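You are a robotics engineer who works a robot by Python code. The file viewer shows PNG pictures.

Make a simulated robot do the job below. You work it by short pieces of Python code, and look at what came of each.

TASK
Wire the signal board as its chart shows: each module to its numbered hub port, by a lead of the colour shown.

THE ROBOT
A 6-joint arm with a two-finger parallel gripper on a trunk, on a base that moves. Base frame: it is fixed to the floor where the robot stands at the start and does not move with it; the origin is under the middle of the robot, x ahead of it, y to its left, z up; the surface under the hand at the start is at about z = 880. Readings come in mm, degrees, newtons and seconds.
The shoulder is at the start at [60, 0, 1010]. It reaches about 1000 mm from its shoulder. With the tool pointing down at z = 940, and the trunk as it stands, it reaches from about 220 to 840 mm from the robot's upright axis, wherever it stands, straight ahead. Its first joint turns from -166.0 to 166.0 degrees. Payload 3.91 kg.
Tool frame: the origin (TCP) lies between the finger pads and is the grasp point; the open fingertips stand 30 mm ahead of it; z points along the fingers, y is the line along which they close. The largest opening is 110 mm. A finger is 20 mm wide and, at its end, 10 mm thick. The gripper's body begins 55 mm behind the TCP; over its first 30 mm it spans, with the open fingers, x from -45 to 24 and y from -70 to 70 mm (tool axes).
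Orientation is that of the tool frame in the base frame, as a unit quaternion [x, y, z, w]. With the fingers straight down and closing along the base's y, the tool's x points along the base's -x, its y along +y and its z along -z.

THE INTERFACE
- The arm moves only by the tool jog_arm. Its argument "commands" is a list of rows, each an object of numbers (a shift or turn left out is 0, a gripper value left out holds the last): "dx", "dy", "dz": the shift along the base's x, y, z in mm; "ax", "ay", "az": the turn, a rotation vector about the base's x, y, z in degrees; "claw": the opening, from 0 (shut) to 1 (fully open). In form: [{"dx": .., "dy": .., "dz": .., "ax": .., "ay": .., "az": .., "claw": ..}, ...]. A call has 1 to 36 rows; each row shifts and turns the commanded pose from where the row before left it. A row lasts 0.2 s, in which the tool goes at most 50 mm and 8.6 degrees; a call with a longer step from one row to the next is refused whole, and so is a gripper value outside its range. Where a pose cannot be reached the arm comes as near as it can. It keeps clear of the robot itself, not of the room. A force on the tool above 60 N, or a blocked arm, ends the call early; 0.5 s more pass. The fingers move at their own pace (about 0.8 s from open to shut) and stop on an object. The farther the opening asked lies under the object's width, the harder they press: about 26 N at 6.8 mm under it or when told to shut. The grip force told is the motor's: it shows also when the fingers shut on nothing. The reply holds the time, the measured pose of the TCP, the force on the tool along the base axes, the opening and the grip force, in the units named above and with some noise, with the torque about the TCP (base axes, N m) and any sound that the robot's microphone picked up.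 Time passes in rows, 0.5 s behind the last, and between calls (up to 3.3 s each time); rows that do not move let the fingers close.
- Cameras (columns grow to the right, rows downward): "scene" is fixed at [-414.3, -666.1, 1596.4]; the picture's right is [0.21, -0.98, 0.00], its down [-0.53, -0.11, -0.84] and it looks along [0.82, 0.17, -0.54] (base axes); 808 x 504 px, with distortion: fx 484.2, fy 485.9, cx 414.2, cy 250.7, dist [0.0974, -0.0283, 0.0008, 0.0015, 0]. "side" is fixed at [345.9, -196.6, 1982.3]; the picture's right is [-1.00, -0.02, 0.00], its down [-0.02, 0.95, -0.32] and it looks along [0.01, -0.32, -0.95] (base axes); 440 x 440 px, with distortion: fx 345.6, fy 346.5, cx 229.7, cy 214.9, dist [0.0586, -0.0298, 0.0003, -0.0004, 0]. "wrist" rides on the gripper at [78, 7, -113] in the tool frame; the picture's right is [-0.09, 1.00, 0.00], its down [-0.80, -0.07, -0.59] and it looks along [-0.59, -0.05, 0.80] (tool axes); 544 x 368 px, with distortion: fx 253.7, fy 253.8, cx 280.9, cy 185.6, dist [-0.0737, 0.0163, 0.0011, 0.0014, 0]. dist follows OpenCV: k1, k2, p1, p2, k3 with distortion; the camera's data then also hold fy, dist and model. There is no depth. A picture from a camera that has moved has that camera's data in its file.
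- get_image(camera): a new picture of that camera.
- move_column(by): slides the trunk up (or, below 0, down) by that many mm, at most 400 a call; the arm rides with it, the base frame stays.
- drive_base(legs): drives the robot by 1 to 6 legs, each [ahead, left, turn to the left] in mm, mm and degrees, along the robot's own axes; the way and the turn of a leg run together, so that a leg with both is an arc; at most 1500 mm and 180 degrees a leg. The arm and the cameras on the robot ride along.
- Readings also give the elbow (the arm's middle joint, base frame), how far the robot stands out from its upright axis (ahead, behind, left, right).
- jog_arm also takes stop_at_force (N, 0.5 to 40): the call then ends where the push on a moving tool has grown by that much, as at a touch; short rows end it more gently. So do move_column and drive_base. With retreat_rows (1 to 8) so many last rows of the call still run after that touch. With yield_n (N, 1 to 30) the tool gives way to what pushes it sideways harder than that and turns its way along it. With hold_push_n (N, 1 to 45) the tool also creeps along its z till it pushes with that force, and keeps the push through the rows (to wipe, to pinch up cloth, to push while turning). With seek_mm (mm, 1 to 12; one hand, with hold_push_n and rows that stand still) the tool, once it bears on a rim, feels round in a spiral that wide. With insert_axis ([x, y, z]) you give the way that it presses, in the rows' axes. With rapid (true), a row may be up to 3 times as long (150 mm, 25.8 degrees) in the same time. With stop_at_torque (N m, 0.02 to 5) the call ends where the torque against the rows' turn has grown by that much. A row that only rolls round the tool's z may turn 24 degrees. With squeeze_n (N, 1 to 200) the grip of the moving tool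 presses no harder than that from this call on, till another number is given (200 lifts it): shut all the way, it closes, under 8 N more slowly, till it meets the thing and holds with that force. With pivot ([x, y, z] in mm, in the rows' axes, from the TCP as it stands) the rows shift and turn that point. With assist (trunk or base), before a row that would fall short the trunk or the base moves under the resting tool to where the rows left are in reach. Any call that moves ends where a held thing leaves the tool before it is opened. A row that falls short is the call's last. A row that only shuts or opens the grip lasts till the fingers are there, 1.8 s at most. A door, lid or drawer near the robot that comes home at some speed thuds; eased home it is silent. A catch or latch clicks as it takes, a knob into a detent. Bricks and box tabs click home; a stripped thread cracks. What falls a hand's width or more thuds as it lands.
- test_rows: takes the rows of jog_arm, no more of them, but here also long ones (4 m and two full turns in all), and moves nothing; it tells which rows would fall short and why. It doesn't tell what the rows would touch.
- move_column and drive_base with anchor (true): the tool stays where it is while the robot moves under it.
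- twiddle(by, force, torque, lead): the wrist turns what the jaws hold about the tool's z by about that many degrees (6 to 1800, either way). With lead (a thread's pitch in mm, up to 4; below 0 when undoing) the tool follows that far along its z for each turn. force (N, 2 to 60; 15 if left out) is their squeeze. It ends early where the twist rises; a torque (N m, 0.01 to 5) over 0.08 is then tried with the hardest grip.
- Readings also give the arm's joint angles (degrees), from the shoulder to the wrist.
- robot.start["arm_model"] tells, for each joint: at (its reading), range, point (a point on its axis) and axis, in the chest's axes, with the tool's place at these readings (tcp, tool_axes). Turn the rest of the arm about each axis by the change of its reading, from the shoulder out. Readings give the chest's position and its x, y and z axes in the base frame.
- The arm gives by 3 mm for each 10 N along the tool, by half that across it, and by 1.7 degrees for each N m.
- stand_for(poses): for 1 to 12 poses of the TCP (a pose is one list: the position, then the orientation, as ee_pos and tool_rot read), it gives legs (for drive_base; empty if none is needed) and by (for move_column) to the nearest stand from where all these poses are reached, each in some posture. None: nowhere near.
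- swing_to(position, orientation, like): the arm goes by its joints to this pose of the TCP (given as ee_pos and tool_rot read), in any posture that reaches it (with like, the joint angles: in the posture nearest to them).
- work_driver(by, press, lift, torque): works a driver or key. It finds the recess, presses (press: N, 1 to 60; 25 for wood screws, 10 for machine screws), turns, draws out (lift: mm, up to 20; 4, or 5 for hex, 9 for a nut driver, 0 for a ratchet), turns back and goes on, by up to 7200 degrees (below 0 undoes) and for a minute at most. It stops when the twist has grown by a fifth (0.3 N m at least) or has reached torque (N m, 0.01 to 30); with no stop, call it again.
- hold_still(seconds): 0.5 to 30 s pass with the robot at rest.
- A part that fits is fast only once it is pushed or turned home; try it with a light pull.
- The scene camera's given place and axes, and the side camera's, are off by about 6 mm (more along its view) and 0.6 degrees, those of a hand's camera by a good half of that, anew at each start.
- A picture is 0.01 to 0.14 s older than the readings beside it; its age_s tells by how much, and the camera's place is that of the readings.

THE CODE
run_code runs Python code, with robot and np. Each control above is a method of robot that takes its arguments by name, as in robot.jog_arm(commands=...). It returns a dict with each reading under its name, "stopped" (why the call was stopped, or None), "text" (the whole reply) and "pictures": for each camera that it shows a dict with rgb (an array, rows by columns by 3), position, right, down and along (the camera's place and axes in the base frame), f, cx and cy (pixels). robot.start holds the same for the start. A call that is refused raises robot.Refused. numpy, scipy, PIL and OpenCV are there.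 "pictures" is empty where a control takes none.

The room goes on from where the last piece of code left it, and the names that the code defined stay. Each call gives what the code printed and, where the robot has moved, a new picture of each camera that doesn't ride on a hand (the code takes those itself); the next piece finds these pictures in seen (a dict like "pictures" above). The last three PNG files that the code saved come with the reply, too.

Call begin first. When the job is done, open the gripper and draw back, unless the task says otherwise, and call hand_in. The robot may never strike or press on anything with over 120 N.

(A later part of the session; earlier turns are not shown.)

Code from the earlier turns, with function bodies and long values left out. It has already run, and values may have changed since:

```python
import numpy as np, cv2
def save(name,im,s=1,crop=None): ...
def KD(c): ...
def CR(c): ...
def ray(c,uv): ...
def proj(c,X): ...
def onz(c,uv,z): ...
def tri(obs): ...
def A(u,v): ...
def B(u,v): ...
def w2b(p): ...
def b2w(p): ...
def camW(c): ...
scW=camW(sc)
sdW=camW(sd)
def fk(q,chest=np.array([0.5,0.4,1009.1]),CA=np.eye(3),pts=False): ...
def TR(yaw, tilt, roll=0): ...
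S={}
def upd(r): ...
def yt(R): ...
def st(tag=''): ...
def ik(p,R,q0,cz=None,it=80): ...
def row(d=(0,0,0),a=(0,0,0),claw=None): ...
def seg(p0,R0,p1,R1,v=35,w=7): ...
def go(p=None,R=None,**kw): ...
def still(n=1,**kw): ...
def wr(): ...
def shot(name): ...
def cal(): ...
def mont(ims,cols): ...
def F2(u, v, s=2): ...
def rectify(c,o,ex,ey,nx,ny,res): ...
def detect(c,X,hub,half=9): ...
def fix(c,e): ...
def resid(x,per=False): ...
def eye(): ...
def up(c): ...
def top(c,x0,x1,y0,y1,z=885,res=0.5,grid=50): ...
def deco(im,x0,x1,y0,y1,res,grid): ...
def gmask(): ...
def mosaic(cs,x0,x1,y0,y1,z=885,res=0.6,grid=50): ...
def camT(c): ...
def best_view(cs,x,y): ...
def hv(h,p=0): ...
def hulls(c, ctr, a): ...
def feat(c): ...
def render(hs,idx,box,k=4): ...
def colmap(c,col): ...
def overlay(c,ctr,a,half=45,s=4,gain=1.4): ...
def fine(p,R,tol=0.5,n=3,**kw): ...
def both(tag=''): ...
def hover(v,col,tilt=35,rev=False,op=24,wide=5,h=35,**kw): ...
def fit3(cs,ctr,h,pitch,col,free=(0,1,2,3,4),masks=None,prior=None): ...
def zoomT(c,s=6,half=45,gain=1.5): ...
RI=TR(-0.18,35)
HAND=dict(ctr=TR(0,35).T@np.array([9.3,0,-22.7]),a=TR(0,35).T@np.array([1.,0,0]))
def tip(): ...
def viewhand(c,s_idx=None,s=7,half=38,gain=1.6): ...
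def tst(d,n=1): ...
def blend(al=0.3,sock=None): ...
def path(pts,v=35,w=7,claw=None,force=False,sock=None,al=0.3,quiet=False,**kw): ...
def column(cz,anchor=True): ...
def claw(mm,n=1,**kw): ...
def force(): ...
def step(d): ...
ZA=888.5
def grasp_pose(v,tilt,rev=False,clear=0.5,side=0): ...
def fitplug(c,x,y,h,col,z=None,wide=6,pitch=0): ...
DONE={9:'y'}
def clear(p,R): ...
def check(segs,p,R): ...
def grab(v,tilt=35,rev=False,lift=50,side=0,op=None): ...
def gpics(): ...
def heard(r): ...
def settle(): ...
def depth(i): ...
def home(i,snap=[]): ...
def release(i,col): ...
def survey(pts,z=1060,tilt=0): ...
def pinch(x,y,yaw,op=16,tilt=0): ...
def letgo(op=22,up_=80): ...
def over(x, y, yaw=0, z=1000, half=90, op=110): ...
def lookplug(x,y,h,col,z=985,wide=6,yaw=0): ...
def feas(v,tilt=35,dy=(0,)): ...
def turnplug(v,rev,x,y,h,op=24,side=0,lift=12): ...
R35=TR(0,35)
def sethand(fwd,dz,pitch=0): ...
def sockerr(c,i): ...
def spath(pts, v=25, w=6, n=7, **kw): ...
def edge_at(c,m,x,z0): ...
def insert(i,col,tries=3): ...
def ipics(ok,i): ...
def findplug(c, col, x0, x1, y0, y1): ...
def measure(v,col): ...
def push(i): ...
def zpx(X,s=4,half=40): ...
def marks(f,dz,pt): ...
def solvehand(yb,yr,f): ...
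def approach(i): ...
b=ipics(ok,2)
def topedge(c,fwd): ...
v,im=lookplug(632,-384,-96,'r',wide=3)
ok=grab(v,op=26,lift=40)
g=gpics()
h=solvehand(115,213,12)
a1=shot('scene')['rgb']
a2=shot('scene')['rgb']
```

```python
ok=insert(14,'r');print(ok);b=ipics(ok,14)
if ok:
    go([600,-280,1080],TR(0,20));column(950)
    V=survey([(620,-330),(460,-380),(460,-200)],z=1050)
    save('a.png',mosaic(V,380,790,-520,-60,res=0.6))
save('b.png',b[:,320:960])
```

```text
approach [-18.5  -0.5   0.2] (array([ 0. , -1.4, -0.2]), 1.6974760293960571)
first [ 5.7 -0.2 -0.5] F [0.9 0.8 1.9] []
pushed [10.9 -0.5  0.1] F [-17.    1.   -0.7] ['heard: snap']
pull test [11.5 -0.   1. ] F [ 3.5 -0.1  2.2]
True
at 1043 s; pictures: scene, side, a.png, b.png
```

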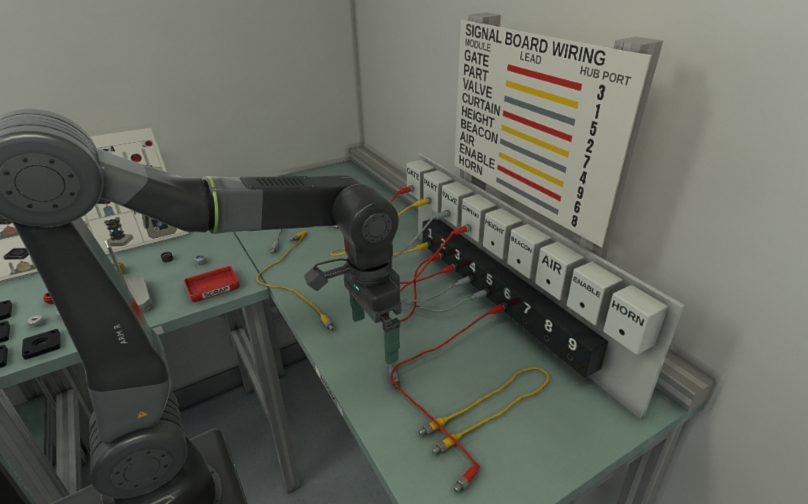

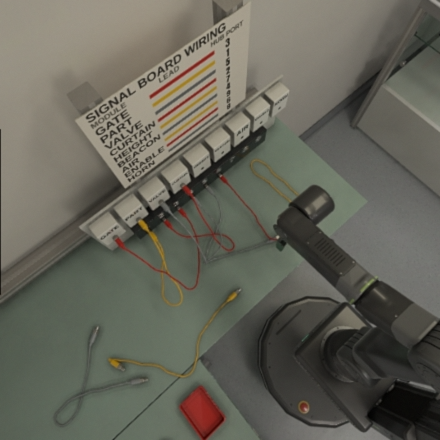

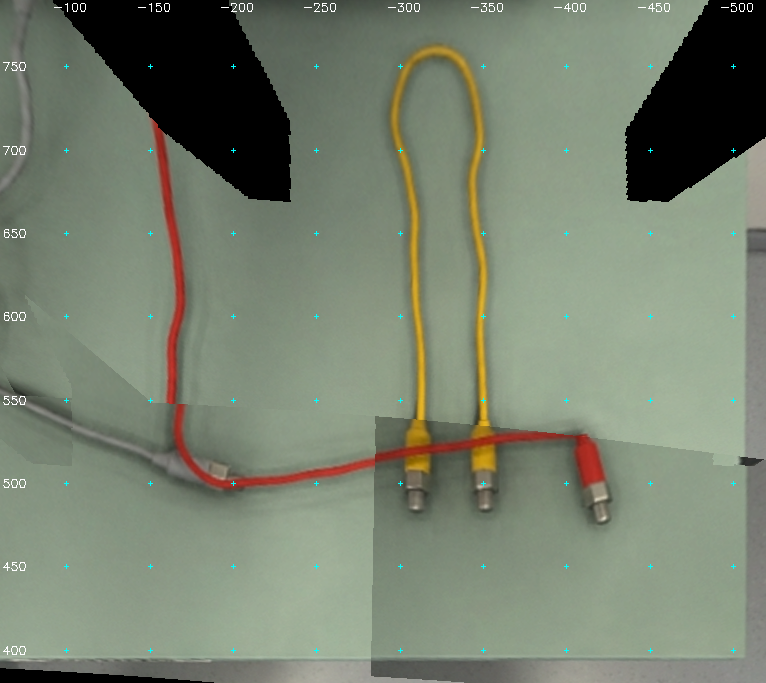

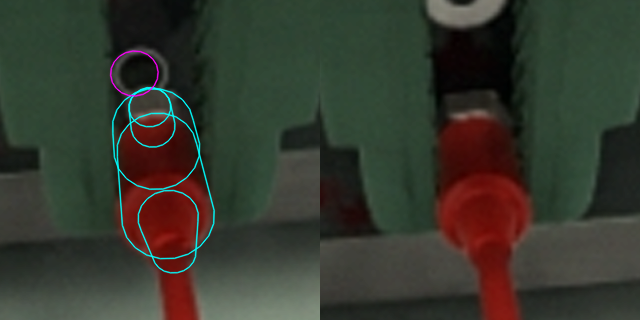

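```python
v,im=lookplug(508,-414,-165,'r',wide=5)
turnplug(v,True,452,-410,-65,lift=35)
go([460,-330,1050],TR(40,0),w=8)
a=over(470,-320,0,1050,150);save('a.png',a,1.2)
```

```text
plug [ 509.5 -413.6 -165.9]
down [0.2 0.7 0.8] touch
shut t=1052 p [ 510.9 -412.6  911. ] ytb [13.8 -0.2 -0. ] F [-0.1 -0.4  0.1] gap 12.4 grip 26.1 q [ 28.  35.  83.  -0.  62. -41.] cz 946.7
at 1067 s; pictures: scene, side, a.png
```

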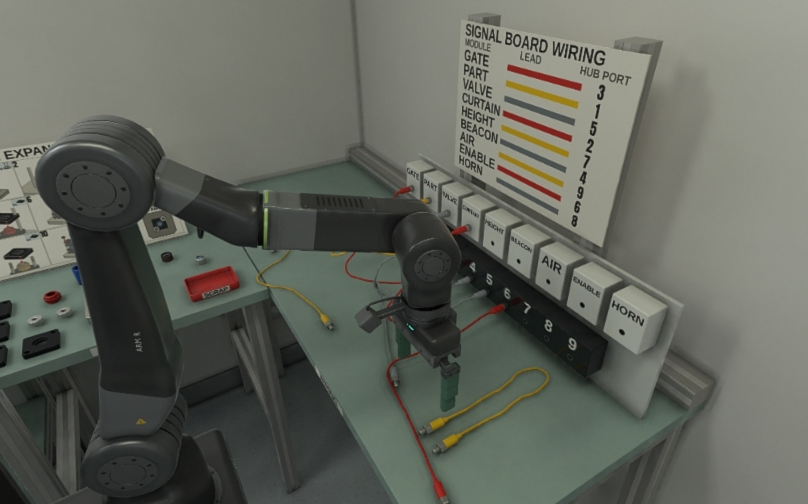

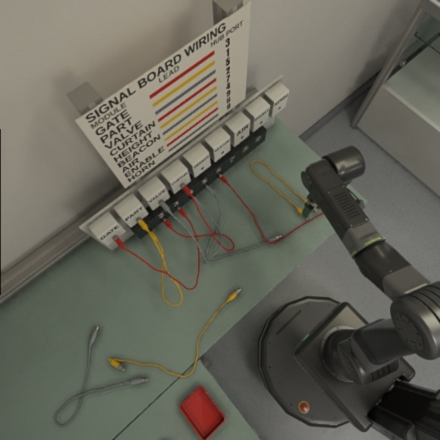

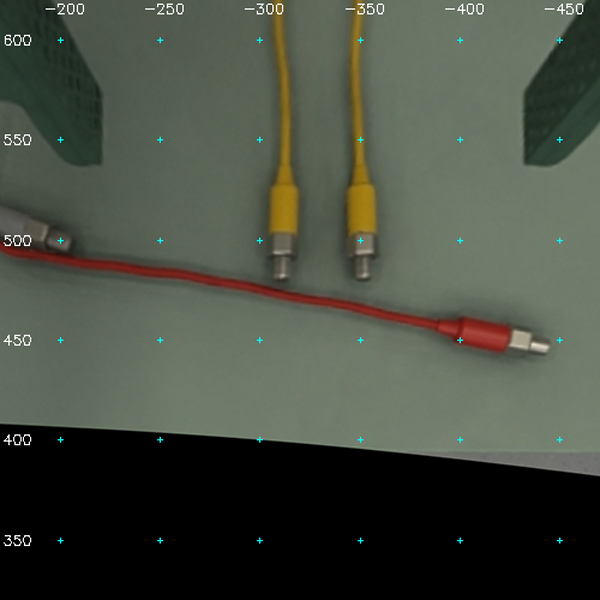

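```python
v,im=lookplug(516,-351,-180,'y',wide=3);
if v[2]>0: v[2]-=360
feas(v,dy=(0,4))
column(1040);path([([530,-350,1010],TR(-80,10)),([530,-350,990],TR(-160,30))],w=8)
v[2]=max(v[2],-179)
ok=grab(v,op=26,lift=40);measure(v,'y');g=gpics()
path([([560,-340,1010],TR(-120,35)),([600,-300,1030],TR(-60,35))],v=18,w=6);column(850)
path([([660,-240,1000],RI)],v=15,w=6);st()
save('a.png',np.hstack([g[:,320:640],viewhand(S['c'],None,4,40)]))
```

```text
plug [ 517.6 -350.1 -179. ]
0 950 [ 16.  48.  69. -10.  97. 165.] 0.0
0 1100 [ 16.  61.  72. -10.  81. 167.] 0.0
4 950 [ 16.  48.  70. -12.  96. 162.] 0.0
4 1100 [ 16.  61.  73. -12.  80. 165.] 0.0
down [-1.2 -0.4 -1.4] touch
shut t=1081 p [ 527.3 -351.2  911.5] ytb [-179.3   35.1   -0.1] F [ 0.  -0.3  0.4] gap 12.3 grip 25.9 q [ 17.  55.  72. -10.  87. 166.] cz 1039.1 
in hand fwd 9.2 dz -20.8 -20.425 -21.025 heights -23.0
 t=1092 p [ 662.3 -240.1  999. ] ytb [-0.1 35.1  0. ] F [-0.4  0.3 -0.2] gap 12.3 grip 25.8 q [ 7. 21. 76.  5. 48. -9.] cz 851.2
at 1093 s; pictures: scene, side, a.png
```

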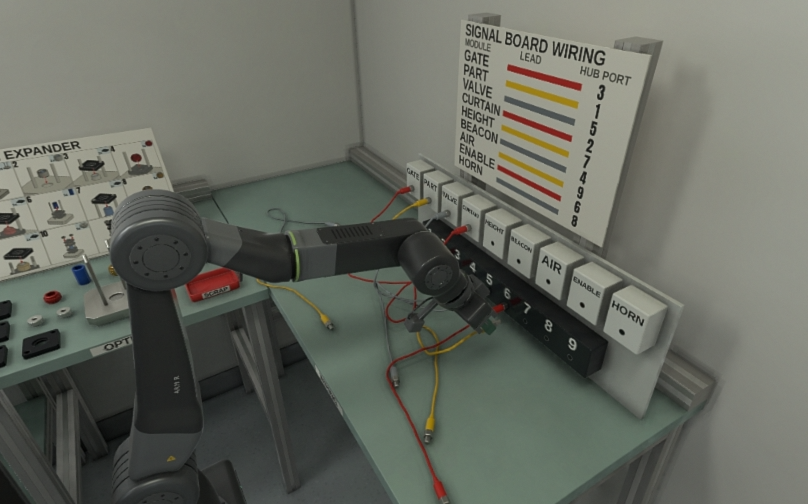

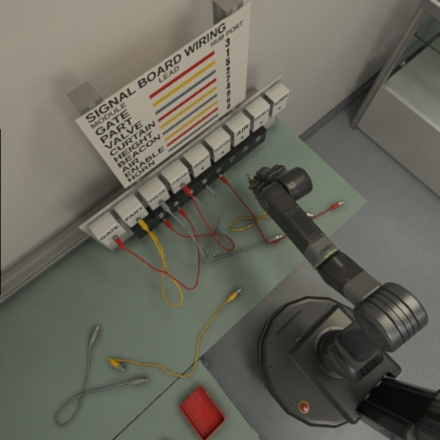

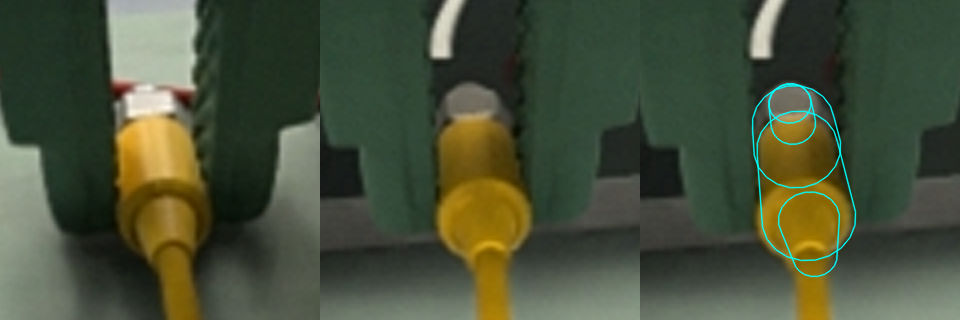

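```python
h=solvehand(117,219,10.7);print(h);sethand(*h)
ok=insert(15,'y');print(ok);b=ipics(ok,15)
if ok:
    go([590,-280,1090],TR(0,20));column(950)
    V=survey([(600,-220),(470,-330),(480,-150)],z=1070)
    save('a.png',mosaic(V,380,760,-500,20,res=0.6))
save('b.png',b[:,320:960])
```

```text
(10.7, np.float64(-22.52063633617557), np.float64(0.27335109447411515))
approach [-16.5   0.1   0.5] (array([ 0. ,  0.3, -1.8]), 1.7564620971679688)
first [4.4 0.2 1.3] F [ 0.3 -1.5 -0. ] []
pushed [10.1  0.4  0.7] F [-19.9  -0.1   0.2] ['heard: snap']
pull test [ 9.4 -0.1  0.9] F [4.4 0.5 0.8]
True
at 1120 s; pictures: scene, side, a.png, b.png
```

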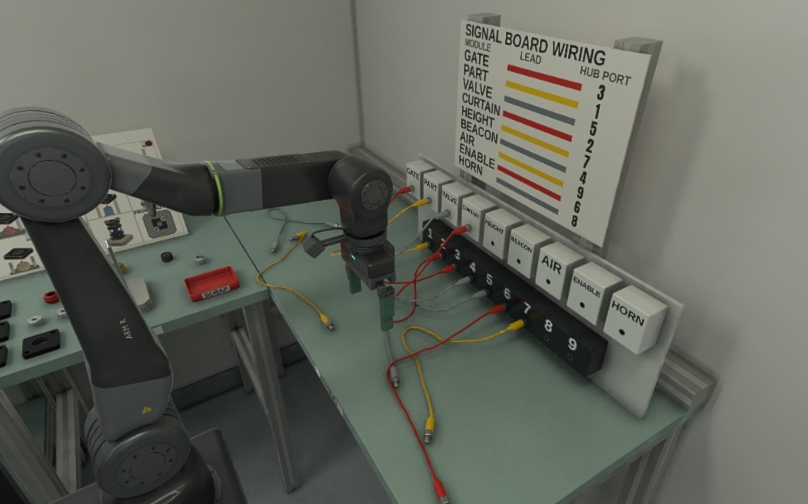

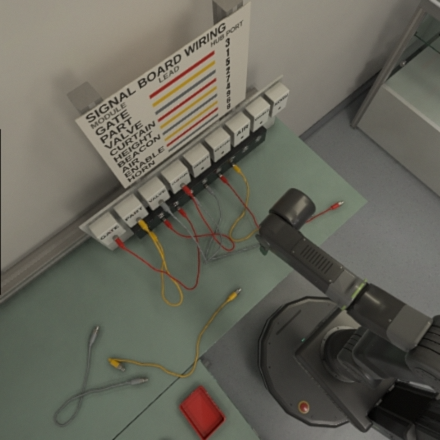

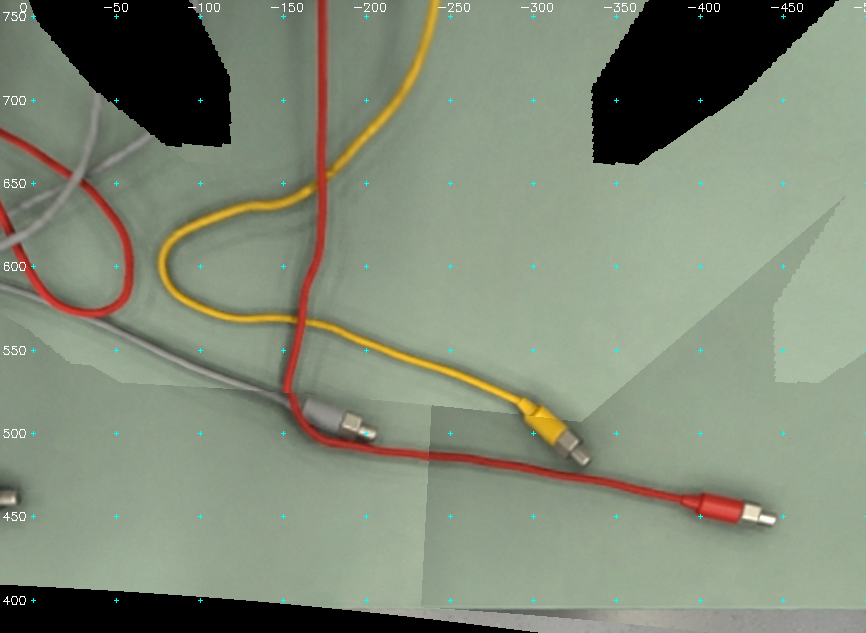

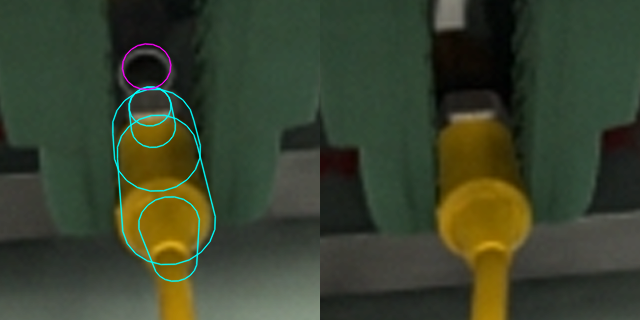

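```python
v,im=lookplug(506,-308,-135,'y',wide=4);feas(v)
column(1000);go([510,-305,1010],TR(-70,15),w=8)
ok=grab(v,op=26,lift=40);measure(v,'y');g=gpics()
path([([520,-380,1060],TR(-80,35)),([540,-380,1200],TR(-20,35))],v=18,w=6);column(900);a1=shot('scene')['rgb']
path([([560,-200,1230],TR(0,35)),([600,-110,1160],TR(0,35)),([670,-122,1100],RI)],v=18,w=6);st()
save('a.png',np.hstack([g[:,320:640],viewhand(S['c'],None,4,40),cv2.resize(a1[220:480,340:600],(320,320))]))
```

```text
plug [ 504.7 -306.3 -133.5]
0 950 [  4.  39.  89. -27.  78. 142.] 0.0
0 1100 [  4.  55.  93. -31.  61. 151.] 0.0
down [1.1 0.2 0.5] touch
shut t=1133 p [ 511.6 -300.6  911.1] ytb [-133.6   34.8   -0.2] F [-0.   0.4  0.1] gap 12.6 grip 26.3 q [  4.  43.  91. -27.  72. 144.] cz 999.4 
in hand fwd 9.9 dz -21.5 -20.8 -21.775 heights -22.6
 t=1147 p [ 668.9 -122.3 1098.6] ytb [ 0.1 34.9 -0.1] F [0.4 0.1 0.2] gap 12.6 grip 26.1 q [-8. 19. 73. -6. 53. 10.] cz 901.0
at 1147 s; pictures: scene, side, a.png
```

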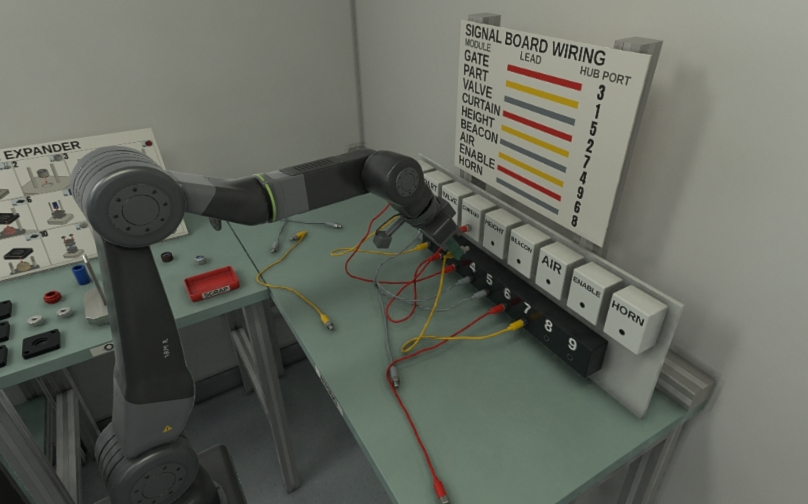

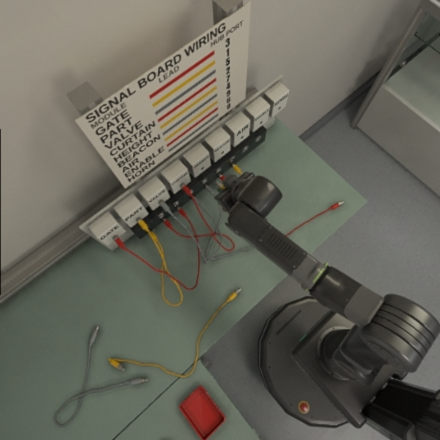

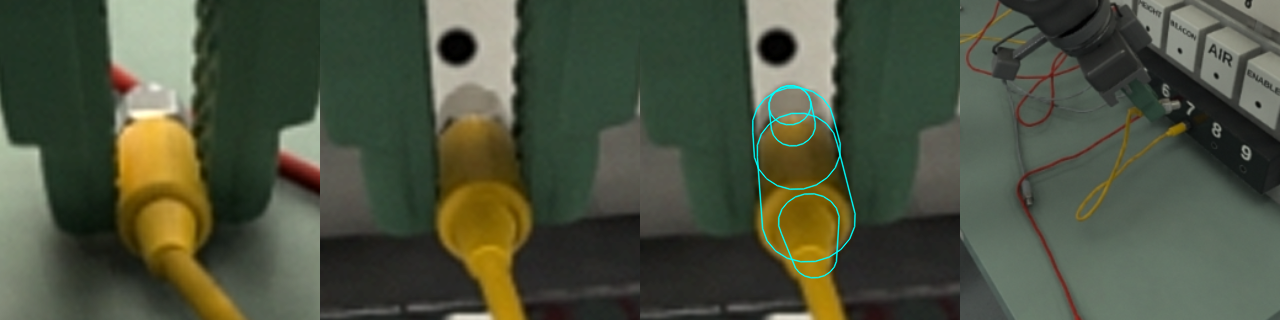

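```python
h=solvehand(117,221,11.2);print(h);sethand(*h)
ok=insert(4,'y');print(ok);b=ipics(ok,4)
if ok:
    go([540,-60,1180],TR(0,20));column(1000)
    V=survey([(460,80),(470,380),(560,420)],z=1070)
    save('a.png',mosaic(V,370,720,-30,660,res=0.65))
save('b.png',b[:,320:960])
```

```text
(11.2, np.float64(-22.909518677882062), np.float64(1.343779146326748))
approach [-14.9  -0.5  -1.4] (array([ 0. , -1.2,  1.5]), 1.3643845319747925)
first [-0.3  2.4 -0.7] F [-2.2 -0.3 -0.3] []
on the rim?
retry (11.284628347421062, np.float64(-22.945062583798908), np.float64(1.343779146326748))
approach [-17.8   0.2   0.4] (array([ 0. ,  0.3, -0.2]), 1.3847614526748657)
first [4.6 0.1 0.2] F [-1.1 -2.5  2. ] []
pushed [10.6  0.3  0.6] F [-17.3   1.2   0.3] ['heard: snap']
pull test [10.1 -1.   0.5] F [5.6 0.8 2.9]
True
at 1182 s; pictures: scene, side, a.png, b.png
```

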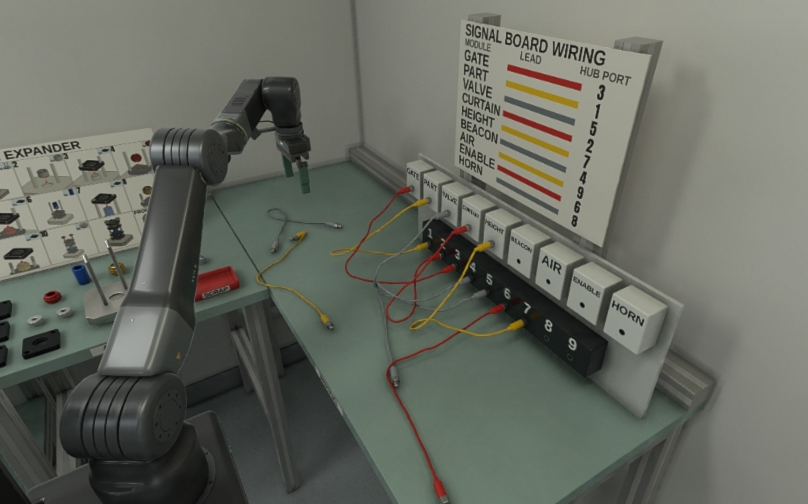

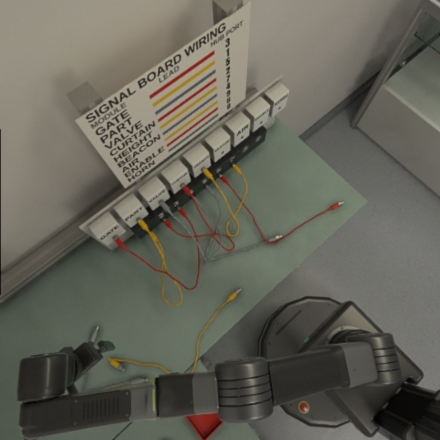

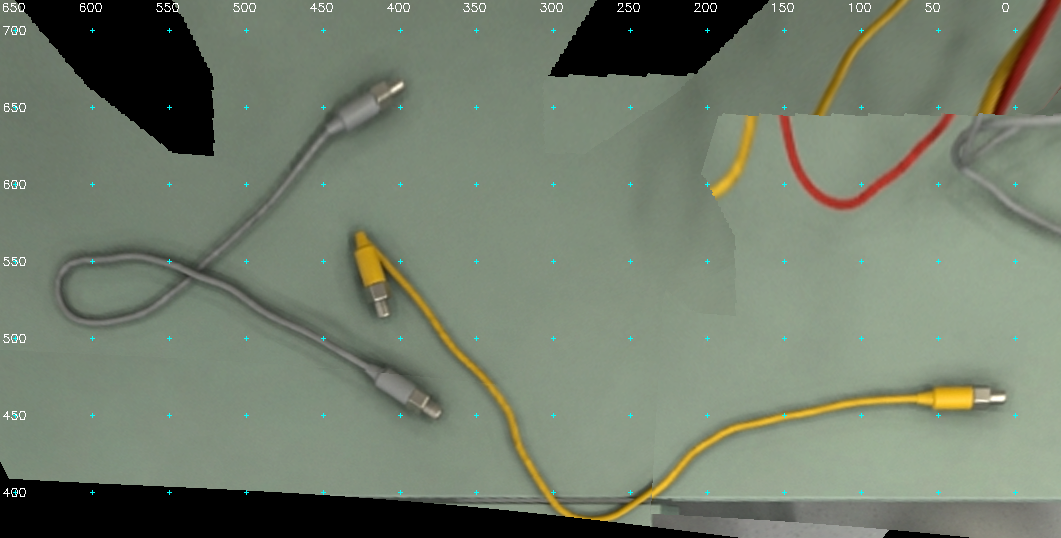

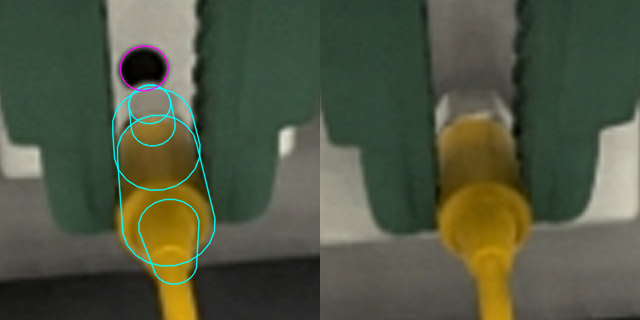

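```python
go([470,200,1090],TR(0,0),v=45)
v,im=lookplug(461,40,-89,'y',wide=3);feas(v)
go([460,50,1010],TR(-60,15),w=8)
ok=grab(v,op=26,lift=40);measure(v,'y');g=gpics()
path([([490,200,1130],TR(-40,35))],v=22);column(1115,anchor=False)
spath([([550,350,1380],TR(5,42)),([590,410,1495],TR(15,50))],v=16);upd(robot.hold_still(seconds=1));st()
save('a.png',np.hstack([g[:,320:640],viewhand(S['c'],None,4,40)]))
```

```text
plug [459.8  42.  -88.6]
0 950 [-46.  35.  96. -25.  77. 147.] 0.0
0 1100 [-46.  52. 100. -29.  58. 157.] 0.0
down [ 1.4 -1.1  0.9] touch
shut t=1194 p [459.4  51.3 911. ] ytb [-88.6  34.9  -0.4] F [-0.7 -0.4  1.1] gap 12.3 grip 26.0 q [-46.  40.  98. -25.  70. 149.] cz 1000.1 
in hand fwd 9.1 dz -22.6 -22.3 -22.775 heights -22.5
 t=1209 p [ 589.1  411.5 1497.2] ytb [14.8 49.6 -0.2] F [-0.5 -0.5 -1. ] gap 12.4 grip 25.9 q [-60.  51.   2. -33.  88.  35.] cz 1113.4
at 1210 s; pictures: scene, side, a.png
```

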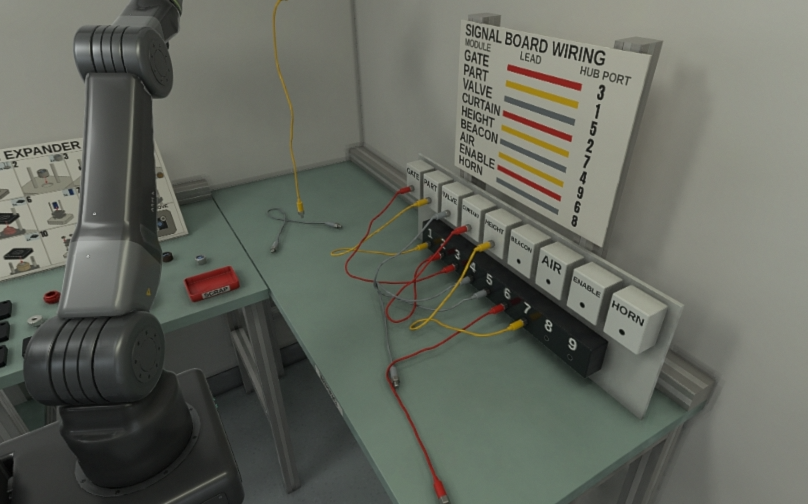

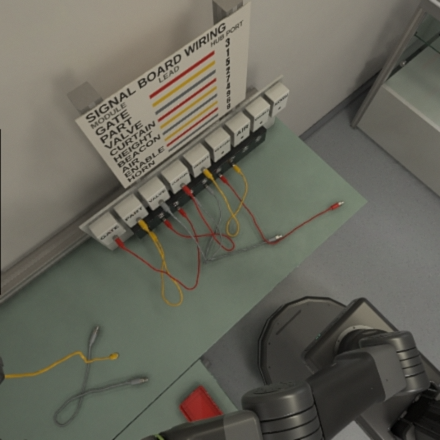

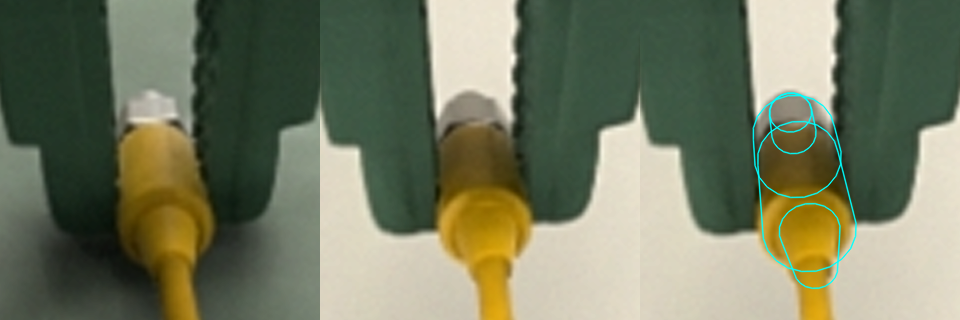

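```python
spath([([500,300,1495],TR(10,46)),([500,-10,1495],TR(0,42))],v=20);upd(robot.hold_still(seconds=1))
spath([([500,-10,1410],TR(0,42))],v=12)
path([([500,-70,1350],TR(0,42)),([510,-270,1210],TR(0,38))],v=14);column(900)
path([([560,-350,1110],TR(0,36)),([650,-354,1010],RI)],v=14);column(850);st()
ok=insert(17,'y');print(ok);b=ipics(ok,17);save('b.png',b[:,320:960])
```

```text
t=1228 p [ 499.4  -85.4 1337.6] ytb [-0.1 41.7 -0.1] F [ 0.8  0.  -0.3] gap 12.3 grip 25.9 q [-21.  -6.  99. -19.  49.  29.] cz 1114.0 
approach [-17.7  -0.4   0. ] (array([ 0. , -1.1,  1.1]), 1.6292260885238647)
first [6.  0.2 0.1] F [ 2.  -1.   0.2] []
pushed [10.5 -0.8  0.4] F [-19.1  -1.3   1.5] ['heard: snap']
pull test [10.4 -0.5 -0.1] F [ 5.4  0.5 -2.3]
True
at 1253 s; pictures: scene, side, b.png
```

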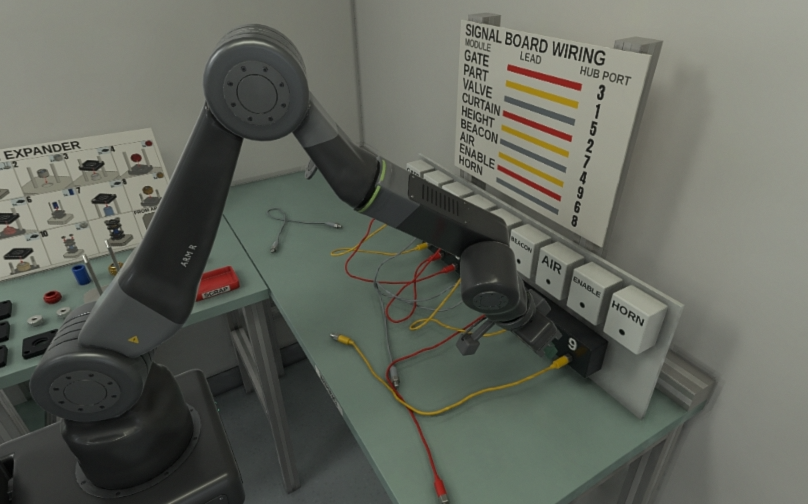

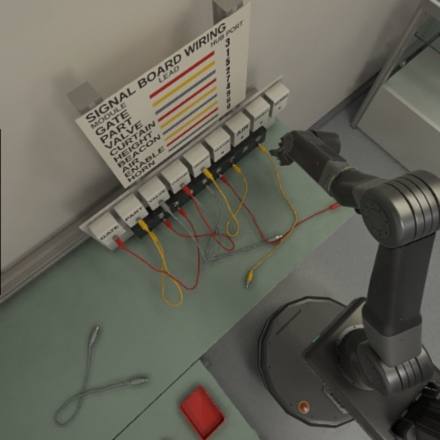

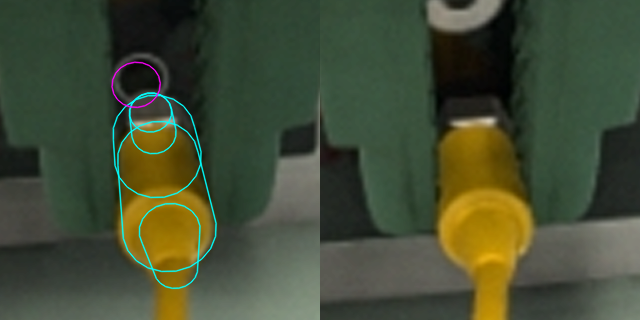

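```python
LOG=[]
_upd0=upd
def upd(r):
    LOG.append(r['text']);return _upd0(r)
_path1=path
def path(pts,**kw):
    goal=pts[-1][0];r=_path1(pts,**kw)
    if goal is not None and not r['stopped'] and np.linalg.norm(S['p']-np.array(goal,float))>7:
        print(r['text']);raise Exception('did not arrive')
    return r
def column(cz,anchor=True):
    by=float(cz-S['cz'])
    if abs(by)>8:
        r=upd(robot.move_column(by=by,anchor=anchor));blend(1)
        if r['stopped'] or abs(S['cz']-cz)>15: print(r['text']);raise Exception('trunk did not arrive')
r=upd(robot.hold_still(seconds=0.5));eye();print(r['text']);st();print(S['C'],DONE)
save('a.png',seen['scene']['rgb'][180:504,300:700],2.5)
```

```text
time_s: 1253.8
ee_pos: [209.5, -742.4, 1030.5]
tool_rot: [0.382, 0.874, -0.119, 0.276]
ft_force: [-0.3, 0.1, 0.3]
mean force: [0.51, 0.19, -0.45]
ft_torque: [-0.02, 0.0, 0.01]
finger_gap: 28.3
grip_force: 0.0
joint angles: [20.1, 43.4, 0.0, 79.3, 25.6, 26.0, -39.3]
elbow: [76.9, -393.2, 1461.5]
trunk travel left (down, up): [-529.0, 11.0]
robot x, y, heading: [-68.1, -110.4, -46.5]
stands out: [673.0, 280.0, 280.0, 292.0]
chest position: [-66.6, -111.4, 1113.4]
chest axes: [[0.6902, -0.7236, -0.0013], [0.7236, 0.6902, 0.0008], [0.0004, -0.0015, 1.0]]
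 t=1254 p [ 685.1 -354.7 1031.3] ytb [-0.4 35.1  0. ] F [-0.3 -0.2  0.3] gap 28.3 grip 0.0 q [ 20.  43.  79.  26.  26. -39.] cz 1113.4 
[ 685.6 -355.1 1030.5] {9: 'y', 10: 'r', 1: 'y', 11: 'r', 0: 'r', 12: 'g', 13: 'g', 3: 'r', 2: 'g', 14: 'r', 15: 'y', 4: 'y', 17: 'y'}
at 1254 s; pictures: scene, side, a.png
```

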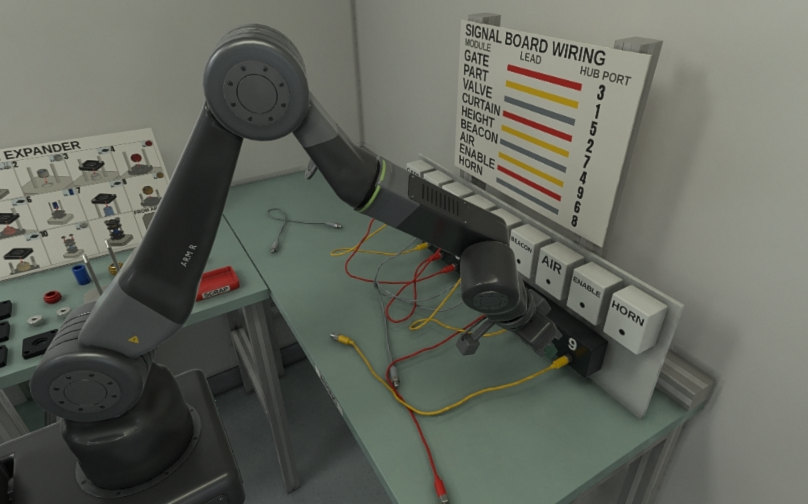

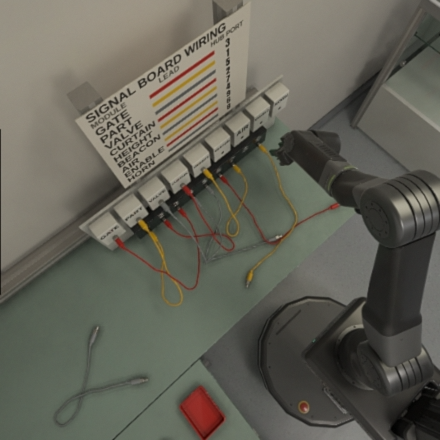

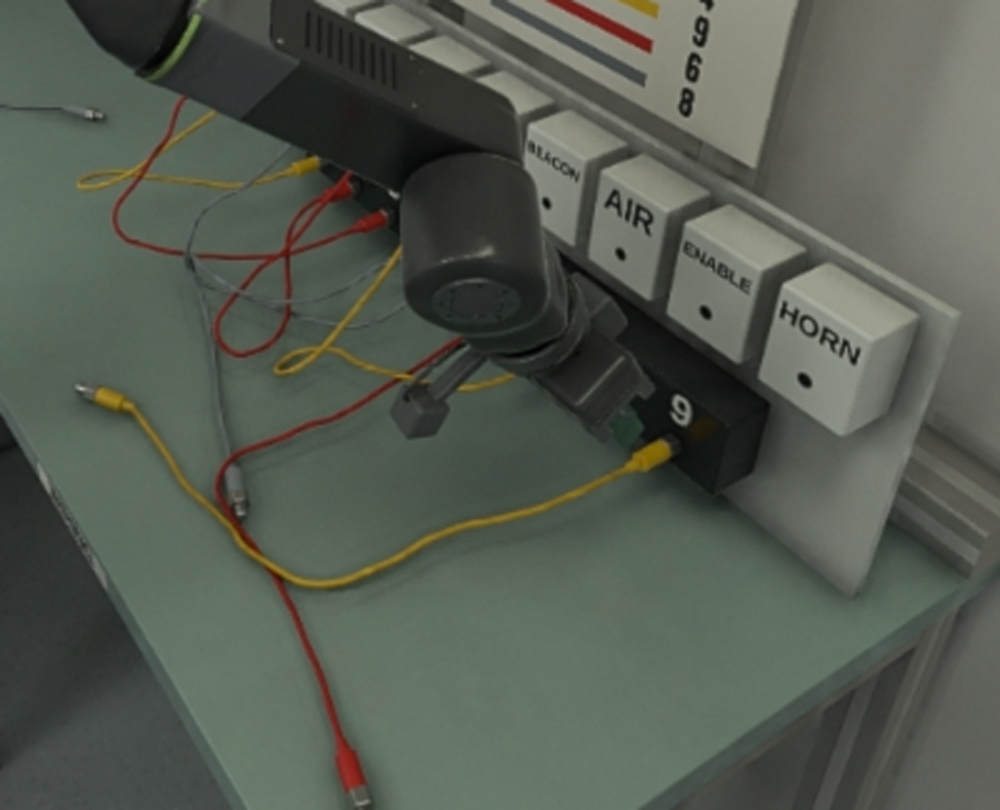

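```python
go([600,-340,1150],TR(0,20));go([500,-50,1170],TR(0,10),v=45);go([480,380,1060],TR(10,0),v=45)
v,im=lookplug(469,404,-120,'g',wide=3)
turnplug(v,True,490,270,-65,lift=15)
go([490,270,1010],TR(20,0),v=45,w=8)
v,im=lookplug(492,280,-85,'g',wide=10);feas(v)
a=top(S['c'],420,580,200,360,ZA,0.4,20)
save('a.png',np.hstack([a,im]))
```

```text
time_s: 1261.7
ee_pos: [627.5, -83.3, 990.3]
tool_rot: [0.395, 0.919, 0.0, -0.001]
ft_force: [-0.3, -0.2, 0.6]
ft_torque: [-0.01, 0.04, 0.0]
finger_gap: 66.5
grip_force: 0.1
joint angles: [-58.2, 58.2, 0.0, 54.8, 0.1, 67.0, 58.5]
elbow: [304.8, -85.1, 1385.1]
joints allow a turn about the tool's z of: [110.0, -230.0]
trunk travel left (down, up): [-529.0, 11.0]
robot x, y, heading: [-68.1, -110.4, -46.5]
stands out: [508.0, 280.0, 610.0, 280.0]
chest position: [-64.4, -109.6, 1114.2]
chest axes: [[0.6902, -0.7236, -0.0008], [0.7236, 0.6902, -0.002], [0.002, 0.0008, 1.0]]
Traceback (most recent call last):
  File "code82", line 3, in <module>
    v,im=lookplug(469,404,-120,'g',wide=3)
         ~~~~~~~~^^^^^^^^^^^^^^^^^^^^^^^^^
  File "code41", line 3, in lookplug
    go(np.array([x,y,z])+hv(yaw)*20,TR(yaw,0),v=48,w=8,claw=0.6)
    ~~^^^^^^^^^^^^^^^^^^^^^^^^^^^^^^^^^^^^^^^^^^^^^^^^^^^^^^^^^^
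  File "code5", line 44, in go
    def go(p=None,R=None,**kw): return path([(p,R)],**kw)
                                       ~~~~^^^^^^^^^^^^^^
  File "code81", line 10, in path
    print(r['text']);raise Exception('did not arrive')
                     ^^^^^^^^^^^^^^^^^^^^^^^^^^^^^^^^^
Exception: did not arrive
at 1262 s; pictures: scene, side
```

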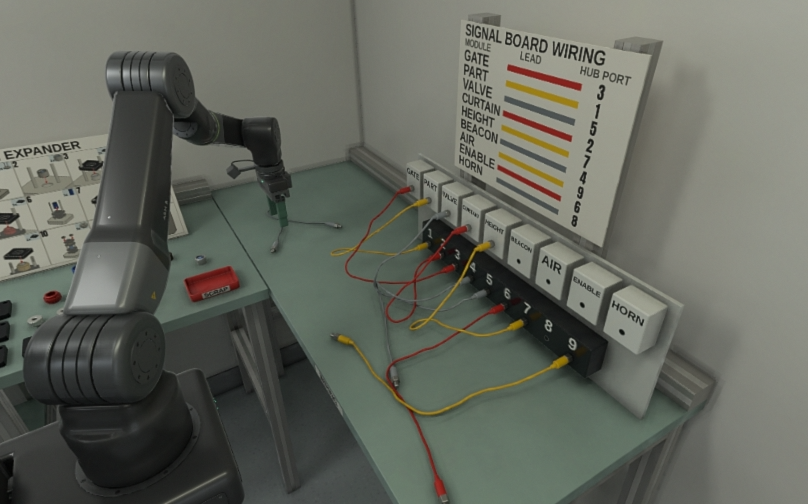

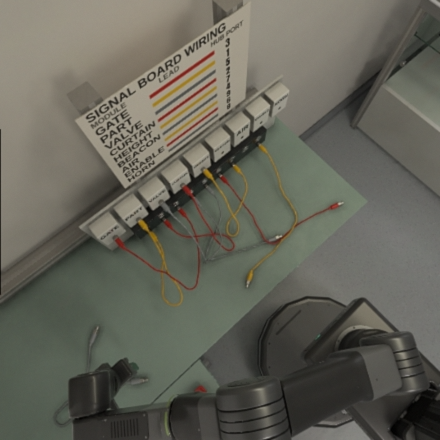

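```python
def path(pts,**kw):
    goal=pts[-1][0];r=_path1(pts,**kw)
    if goal is not None and not r['stopped'] and np.linalg.norm(S['p']-np.array(goal,float))>12:
        print(r['text']);raise Exception('did not arrive')
    return r
upd(robot.hold_still(seconds=0.5));blend(1);st()
v,im=lookplug(469,404,-120,'g',wide=3)
turnplug(v,True,490,270,-65,lift=15)
go([490,270,1010],TR(20,0),v=45,w=8)
v,im=lookplug(492,280,-85,'g',wide=10);feas(v)
a=top(S['c'],420,580,200,360,ZA,0.4,20)
save('a.png',np.hstack([a,im]))
```

```text
t=1262 p [489.7 400.7 991. ] ytb [ 0.1 -0.  -0. ] F [0.6 0.2 0.6] gap 66.5 grip 0.0 q [-58.  58.  55.   0.  67.  58.] cz 1114.2 
plug [ 468.3  402.8 -123.8]
down [ 1.1 -0.2  2. ] touch
shut t=1271 p [469.7 402.5 911.5] ytb [56.1 -0.1  0.1] F [-0.3 -0.5 -1.1] gap 12.2 grip 26.1 q [-60.  64.  59.   0.  58.   4.] cz 1114.2 
plug [495.1 268.8 -88. ]
0 950 [-58.  55.  56. -19.  98. 148.] 0.0
0 1100 [-58.  67.  59. -19.  84. 153.] 0.0
at 1282 s; pictures: scene, side, a.png
```

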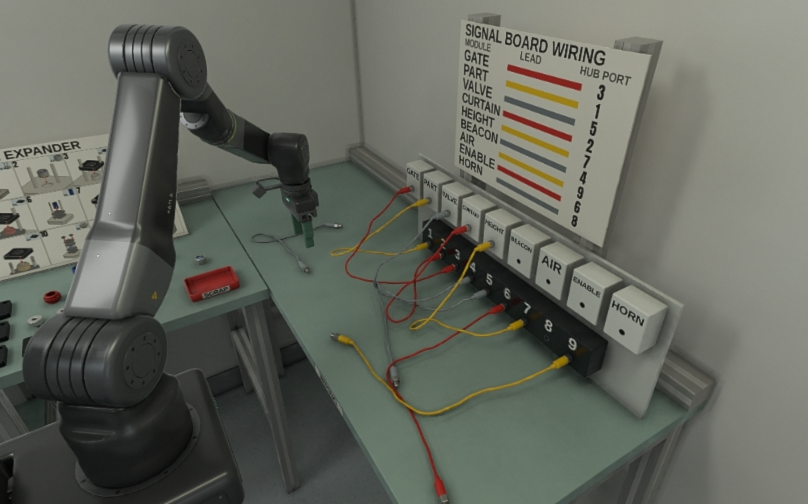

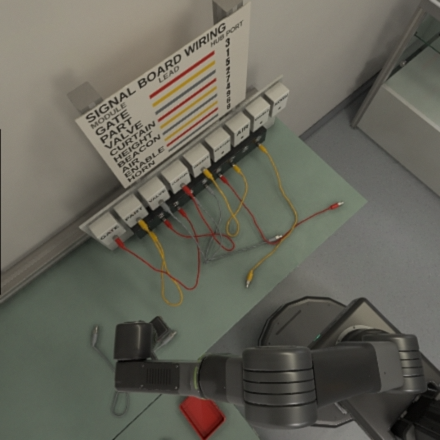

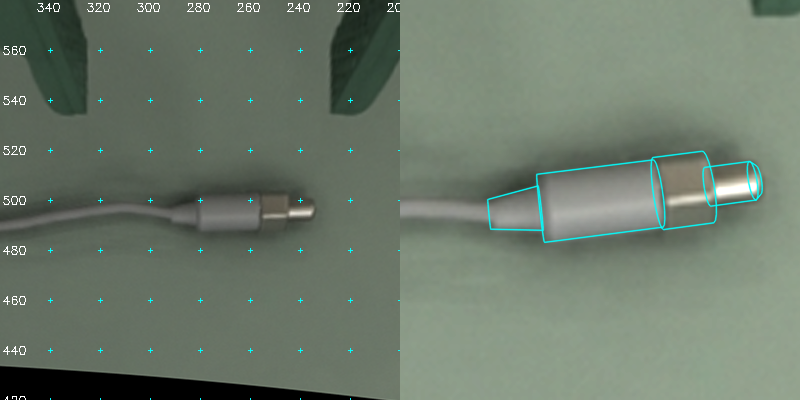

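```python
go([495,275,985],TR(-55,10),w=8)
ok=grab(v,op=26,lift=30);measure(v,'g');g=gpics();fw=HAND['fd'][0]
path([([520,350,1040],TR(-60,35)),([550,390,1200],TR(-15,42))],v=18,w=5)
spath([([600,400,1370],TR(10,48)),([610,370,1495],TR(18,52))],v=16,w=5);a1=shot('scene')['rgb']
spath([([520,280,1500],TR(10,48)),([530,-50,1520],TR(0,45)),([600,-380,1520],TR(0,45))],v=28)
spath([([715,-440,1500],TR(0,45))],v=12);upd(robot.hold_still(seconds=1));st()
save('a.png',np.hstack([g[:,320:640],viewhand(S['c'],None,4,40),a1[0:320,200:420]]))
```

```text
down [ 1.2  1.9 -0.3] touch
shut t=1291 p [496.2 279.9 912.1] ytb [-87.9  34.8   0.2] F [ 0.5 -1.3  2.3] gap 12.4 grip 26.5 q [-58.  68.  59. -19.  83. 154.] cz 1113.9 
in hand fwd 11.4 dz -23.7 -23.675 None heights -23.6
 t=1318 p [ 716.6 -439.7 1499.6] ytb [ 0. 45. -0.] F [-0.6 -0.   0. ] gap 12.4 grip 25.6 q [ 28.  41.  10.  19.  88. -21.] cz 1115.1
at 1318 s; pictures: scene, side, a.png
```

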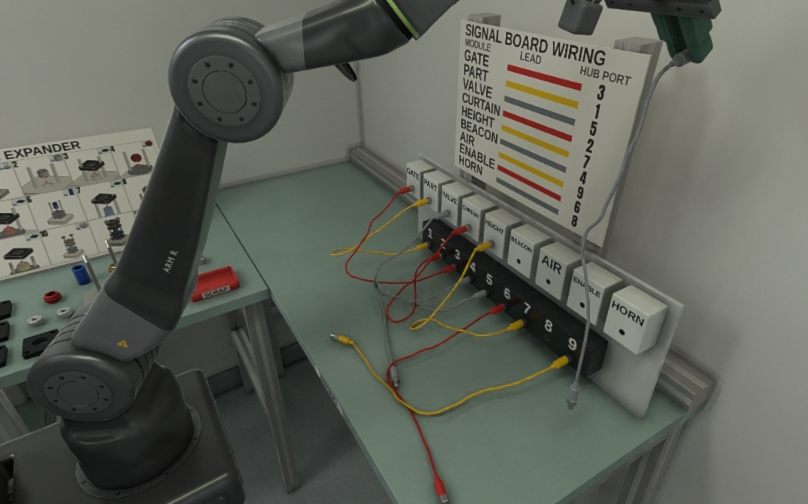

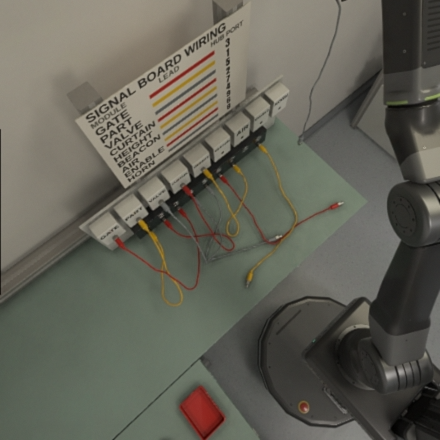

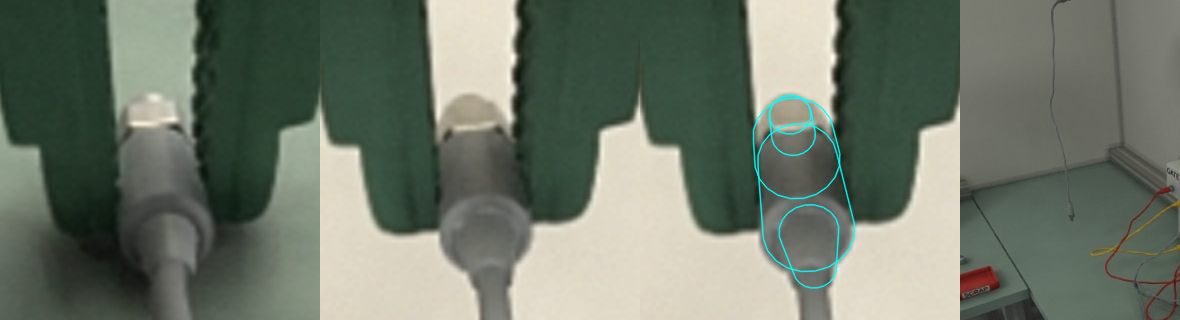

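```python
h=solvehand(129,235,10.8);print(h);sethand(*h)
spath([([715,-430,1420],TR(0,45))],v=12)
path([([680,-425,1370],TR(0,44)),([580,-410,1270],TR(0,40)),([560,-350,1190],TR(0,37))],v=14);st();column(900)
path([([580,-305,1100],TR(0,36)),([650,-296,1010],RI)],v=14);column(850);st()
save('a.png',shot('scene')['rgb'][280:504,330:680],2.5)
```

```text
(10.8, np.float64(-24.99197969350296), np.float64(1.636344925886524))
 t=1327 p [ 559.6 -348.5 1188.7] ytb [-0.  37.   0.2] F [ 0.1 -0.2 -0.8] gap 12.4 grip 25.8 q [ 26.  18.  90.  24.  40. -39.] cz 1114.4 
 t=1336 p [ 649.  -295.4 1011.4] ytb [-0.1 34.6 -0.2] F [-0.2 -0.1 -0.7] gap 12.3 grip 26.3 q [ 14.  22.  73.  10.  52. -17.] cz 852.3
at 1336 s; pictures: scene, side, a.png
```

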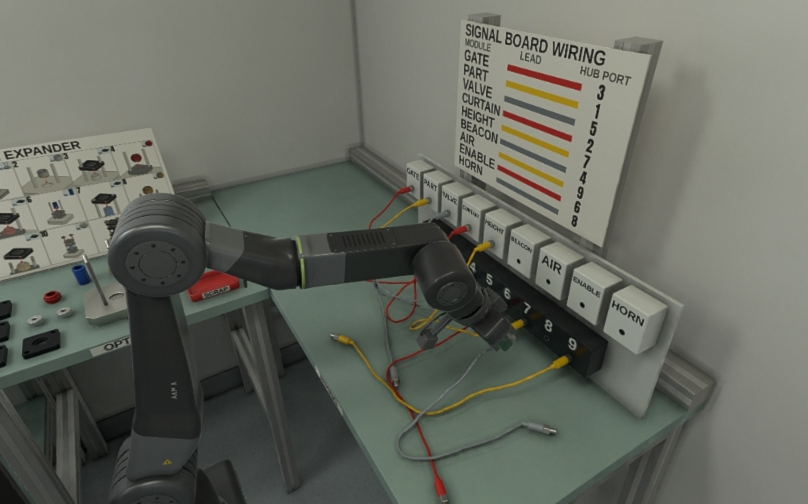

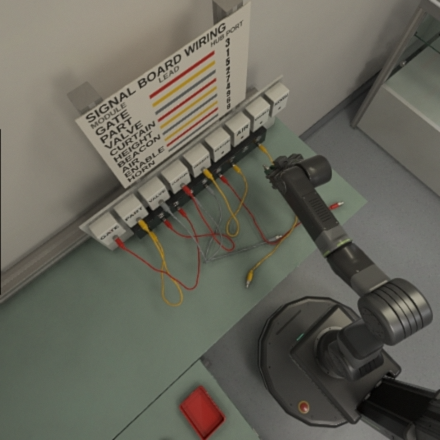

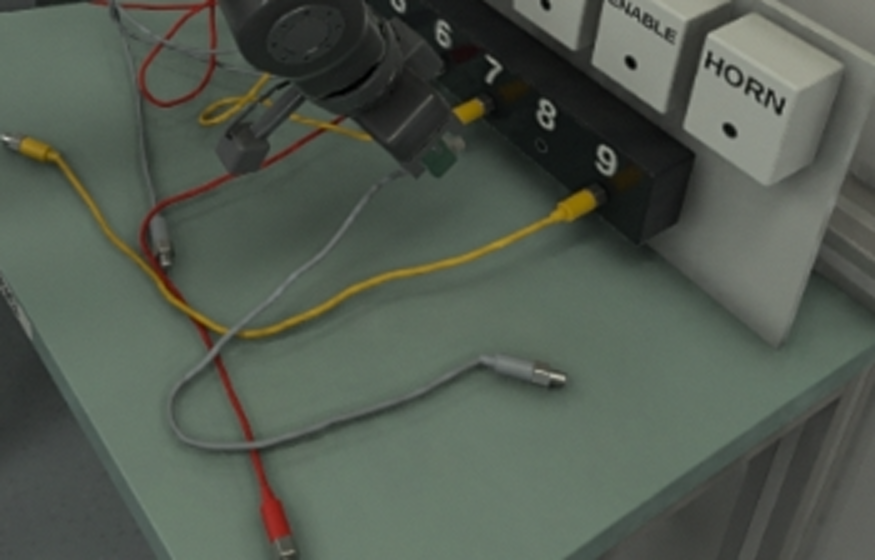

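```python
sethand(10.8,-24.5,0.8)
ok=insert(16,'g');print(ok);b=ipics(ok,16)
if ok:
    go([600,-360,1090],TR(0,20));column(950)
    V=survey([(610,-400),(470,-370),(470,-130)],z=1070)
    save('a.png',mosaic(V,380,760,-520,40,res=0.6))
save('b.png',b[:,320:960])
```

```text
approach [-17.3   1.1   0.6] (array([ 0. ,  0.3, -1.1]), 1.4533374309539795)
first [1.7 0.1 1. ] F [-0.7 -0.3  0. ] []
on the rim?
retry (8.877269013165439, -23.692452985529485, 0.8)
approach [-15.9   0.5  -0.1] (array([ 0. , -0.8,  1.4]), 1.5355541706085205)
first [ 4.2 -0.6  0.1] F [-0.5 -0.5 -0.5] []
pushed [10.5  0.4  1.1] F [-18.7   0.8  -0.4] ['heard: snap']
pull test [11.  -0.9  1.2] F [6.5 0.3 2.6]
True
at 1373 s; pictures: scene, side, a.png, b.png
```

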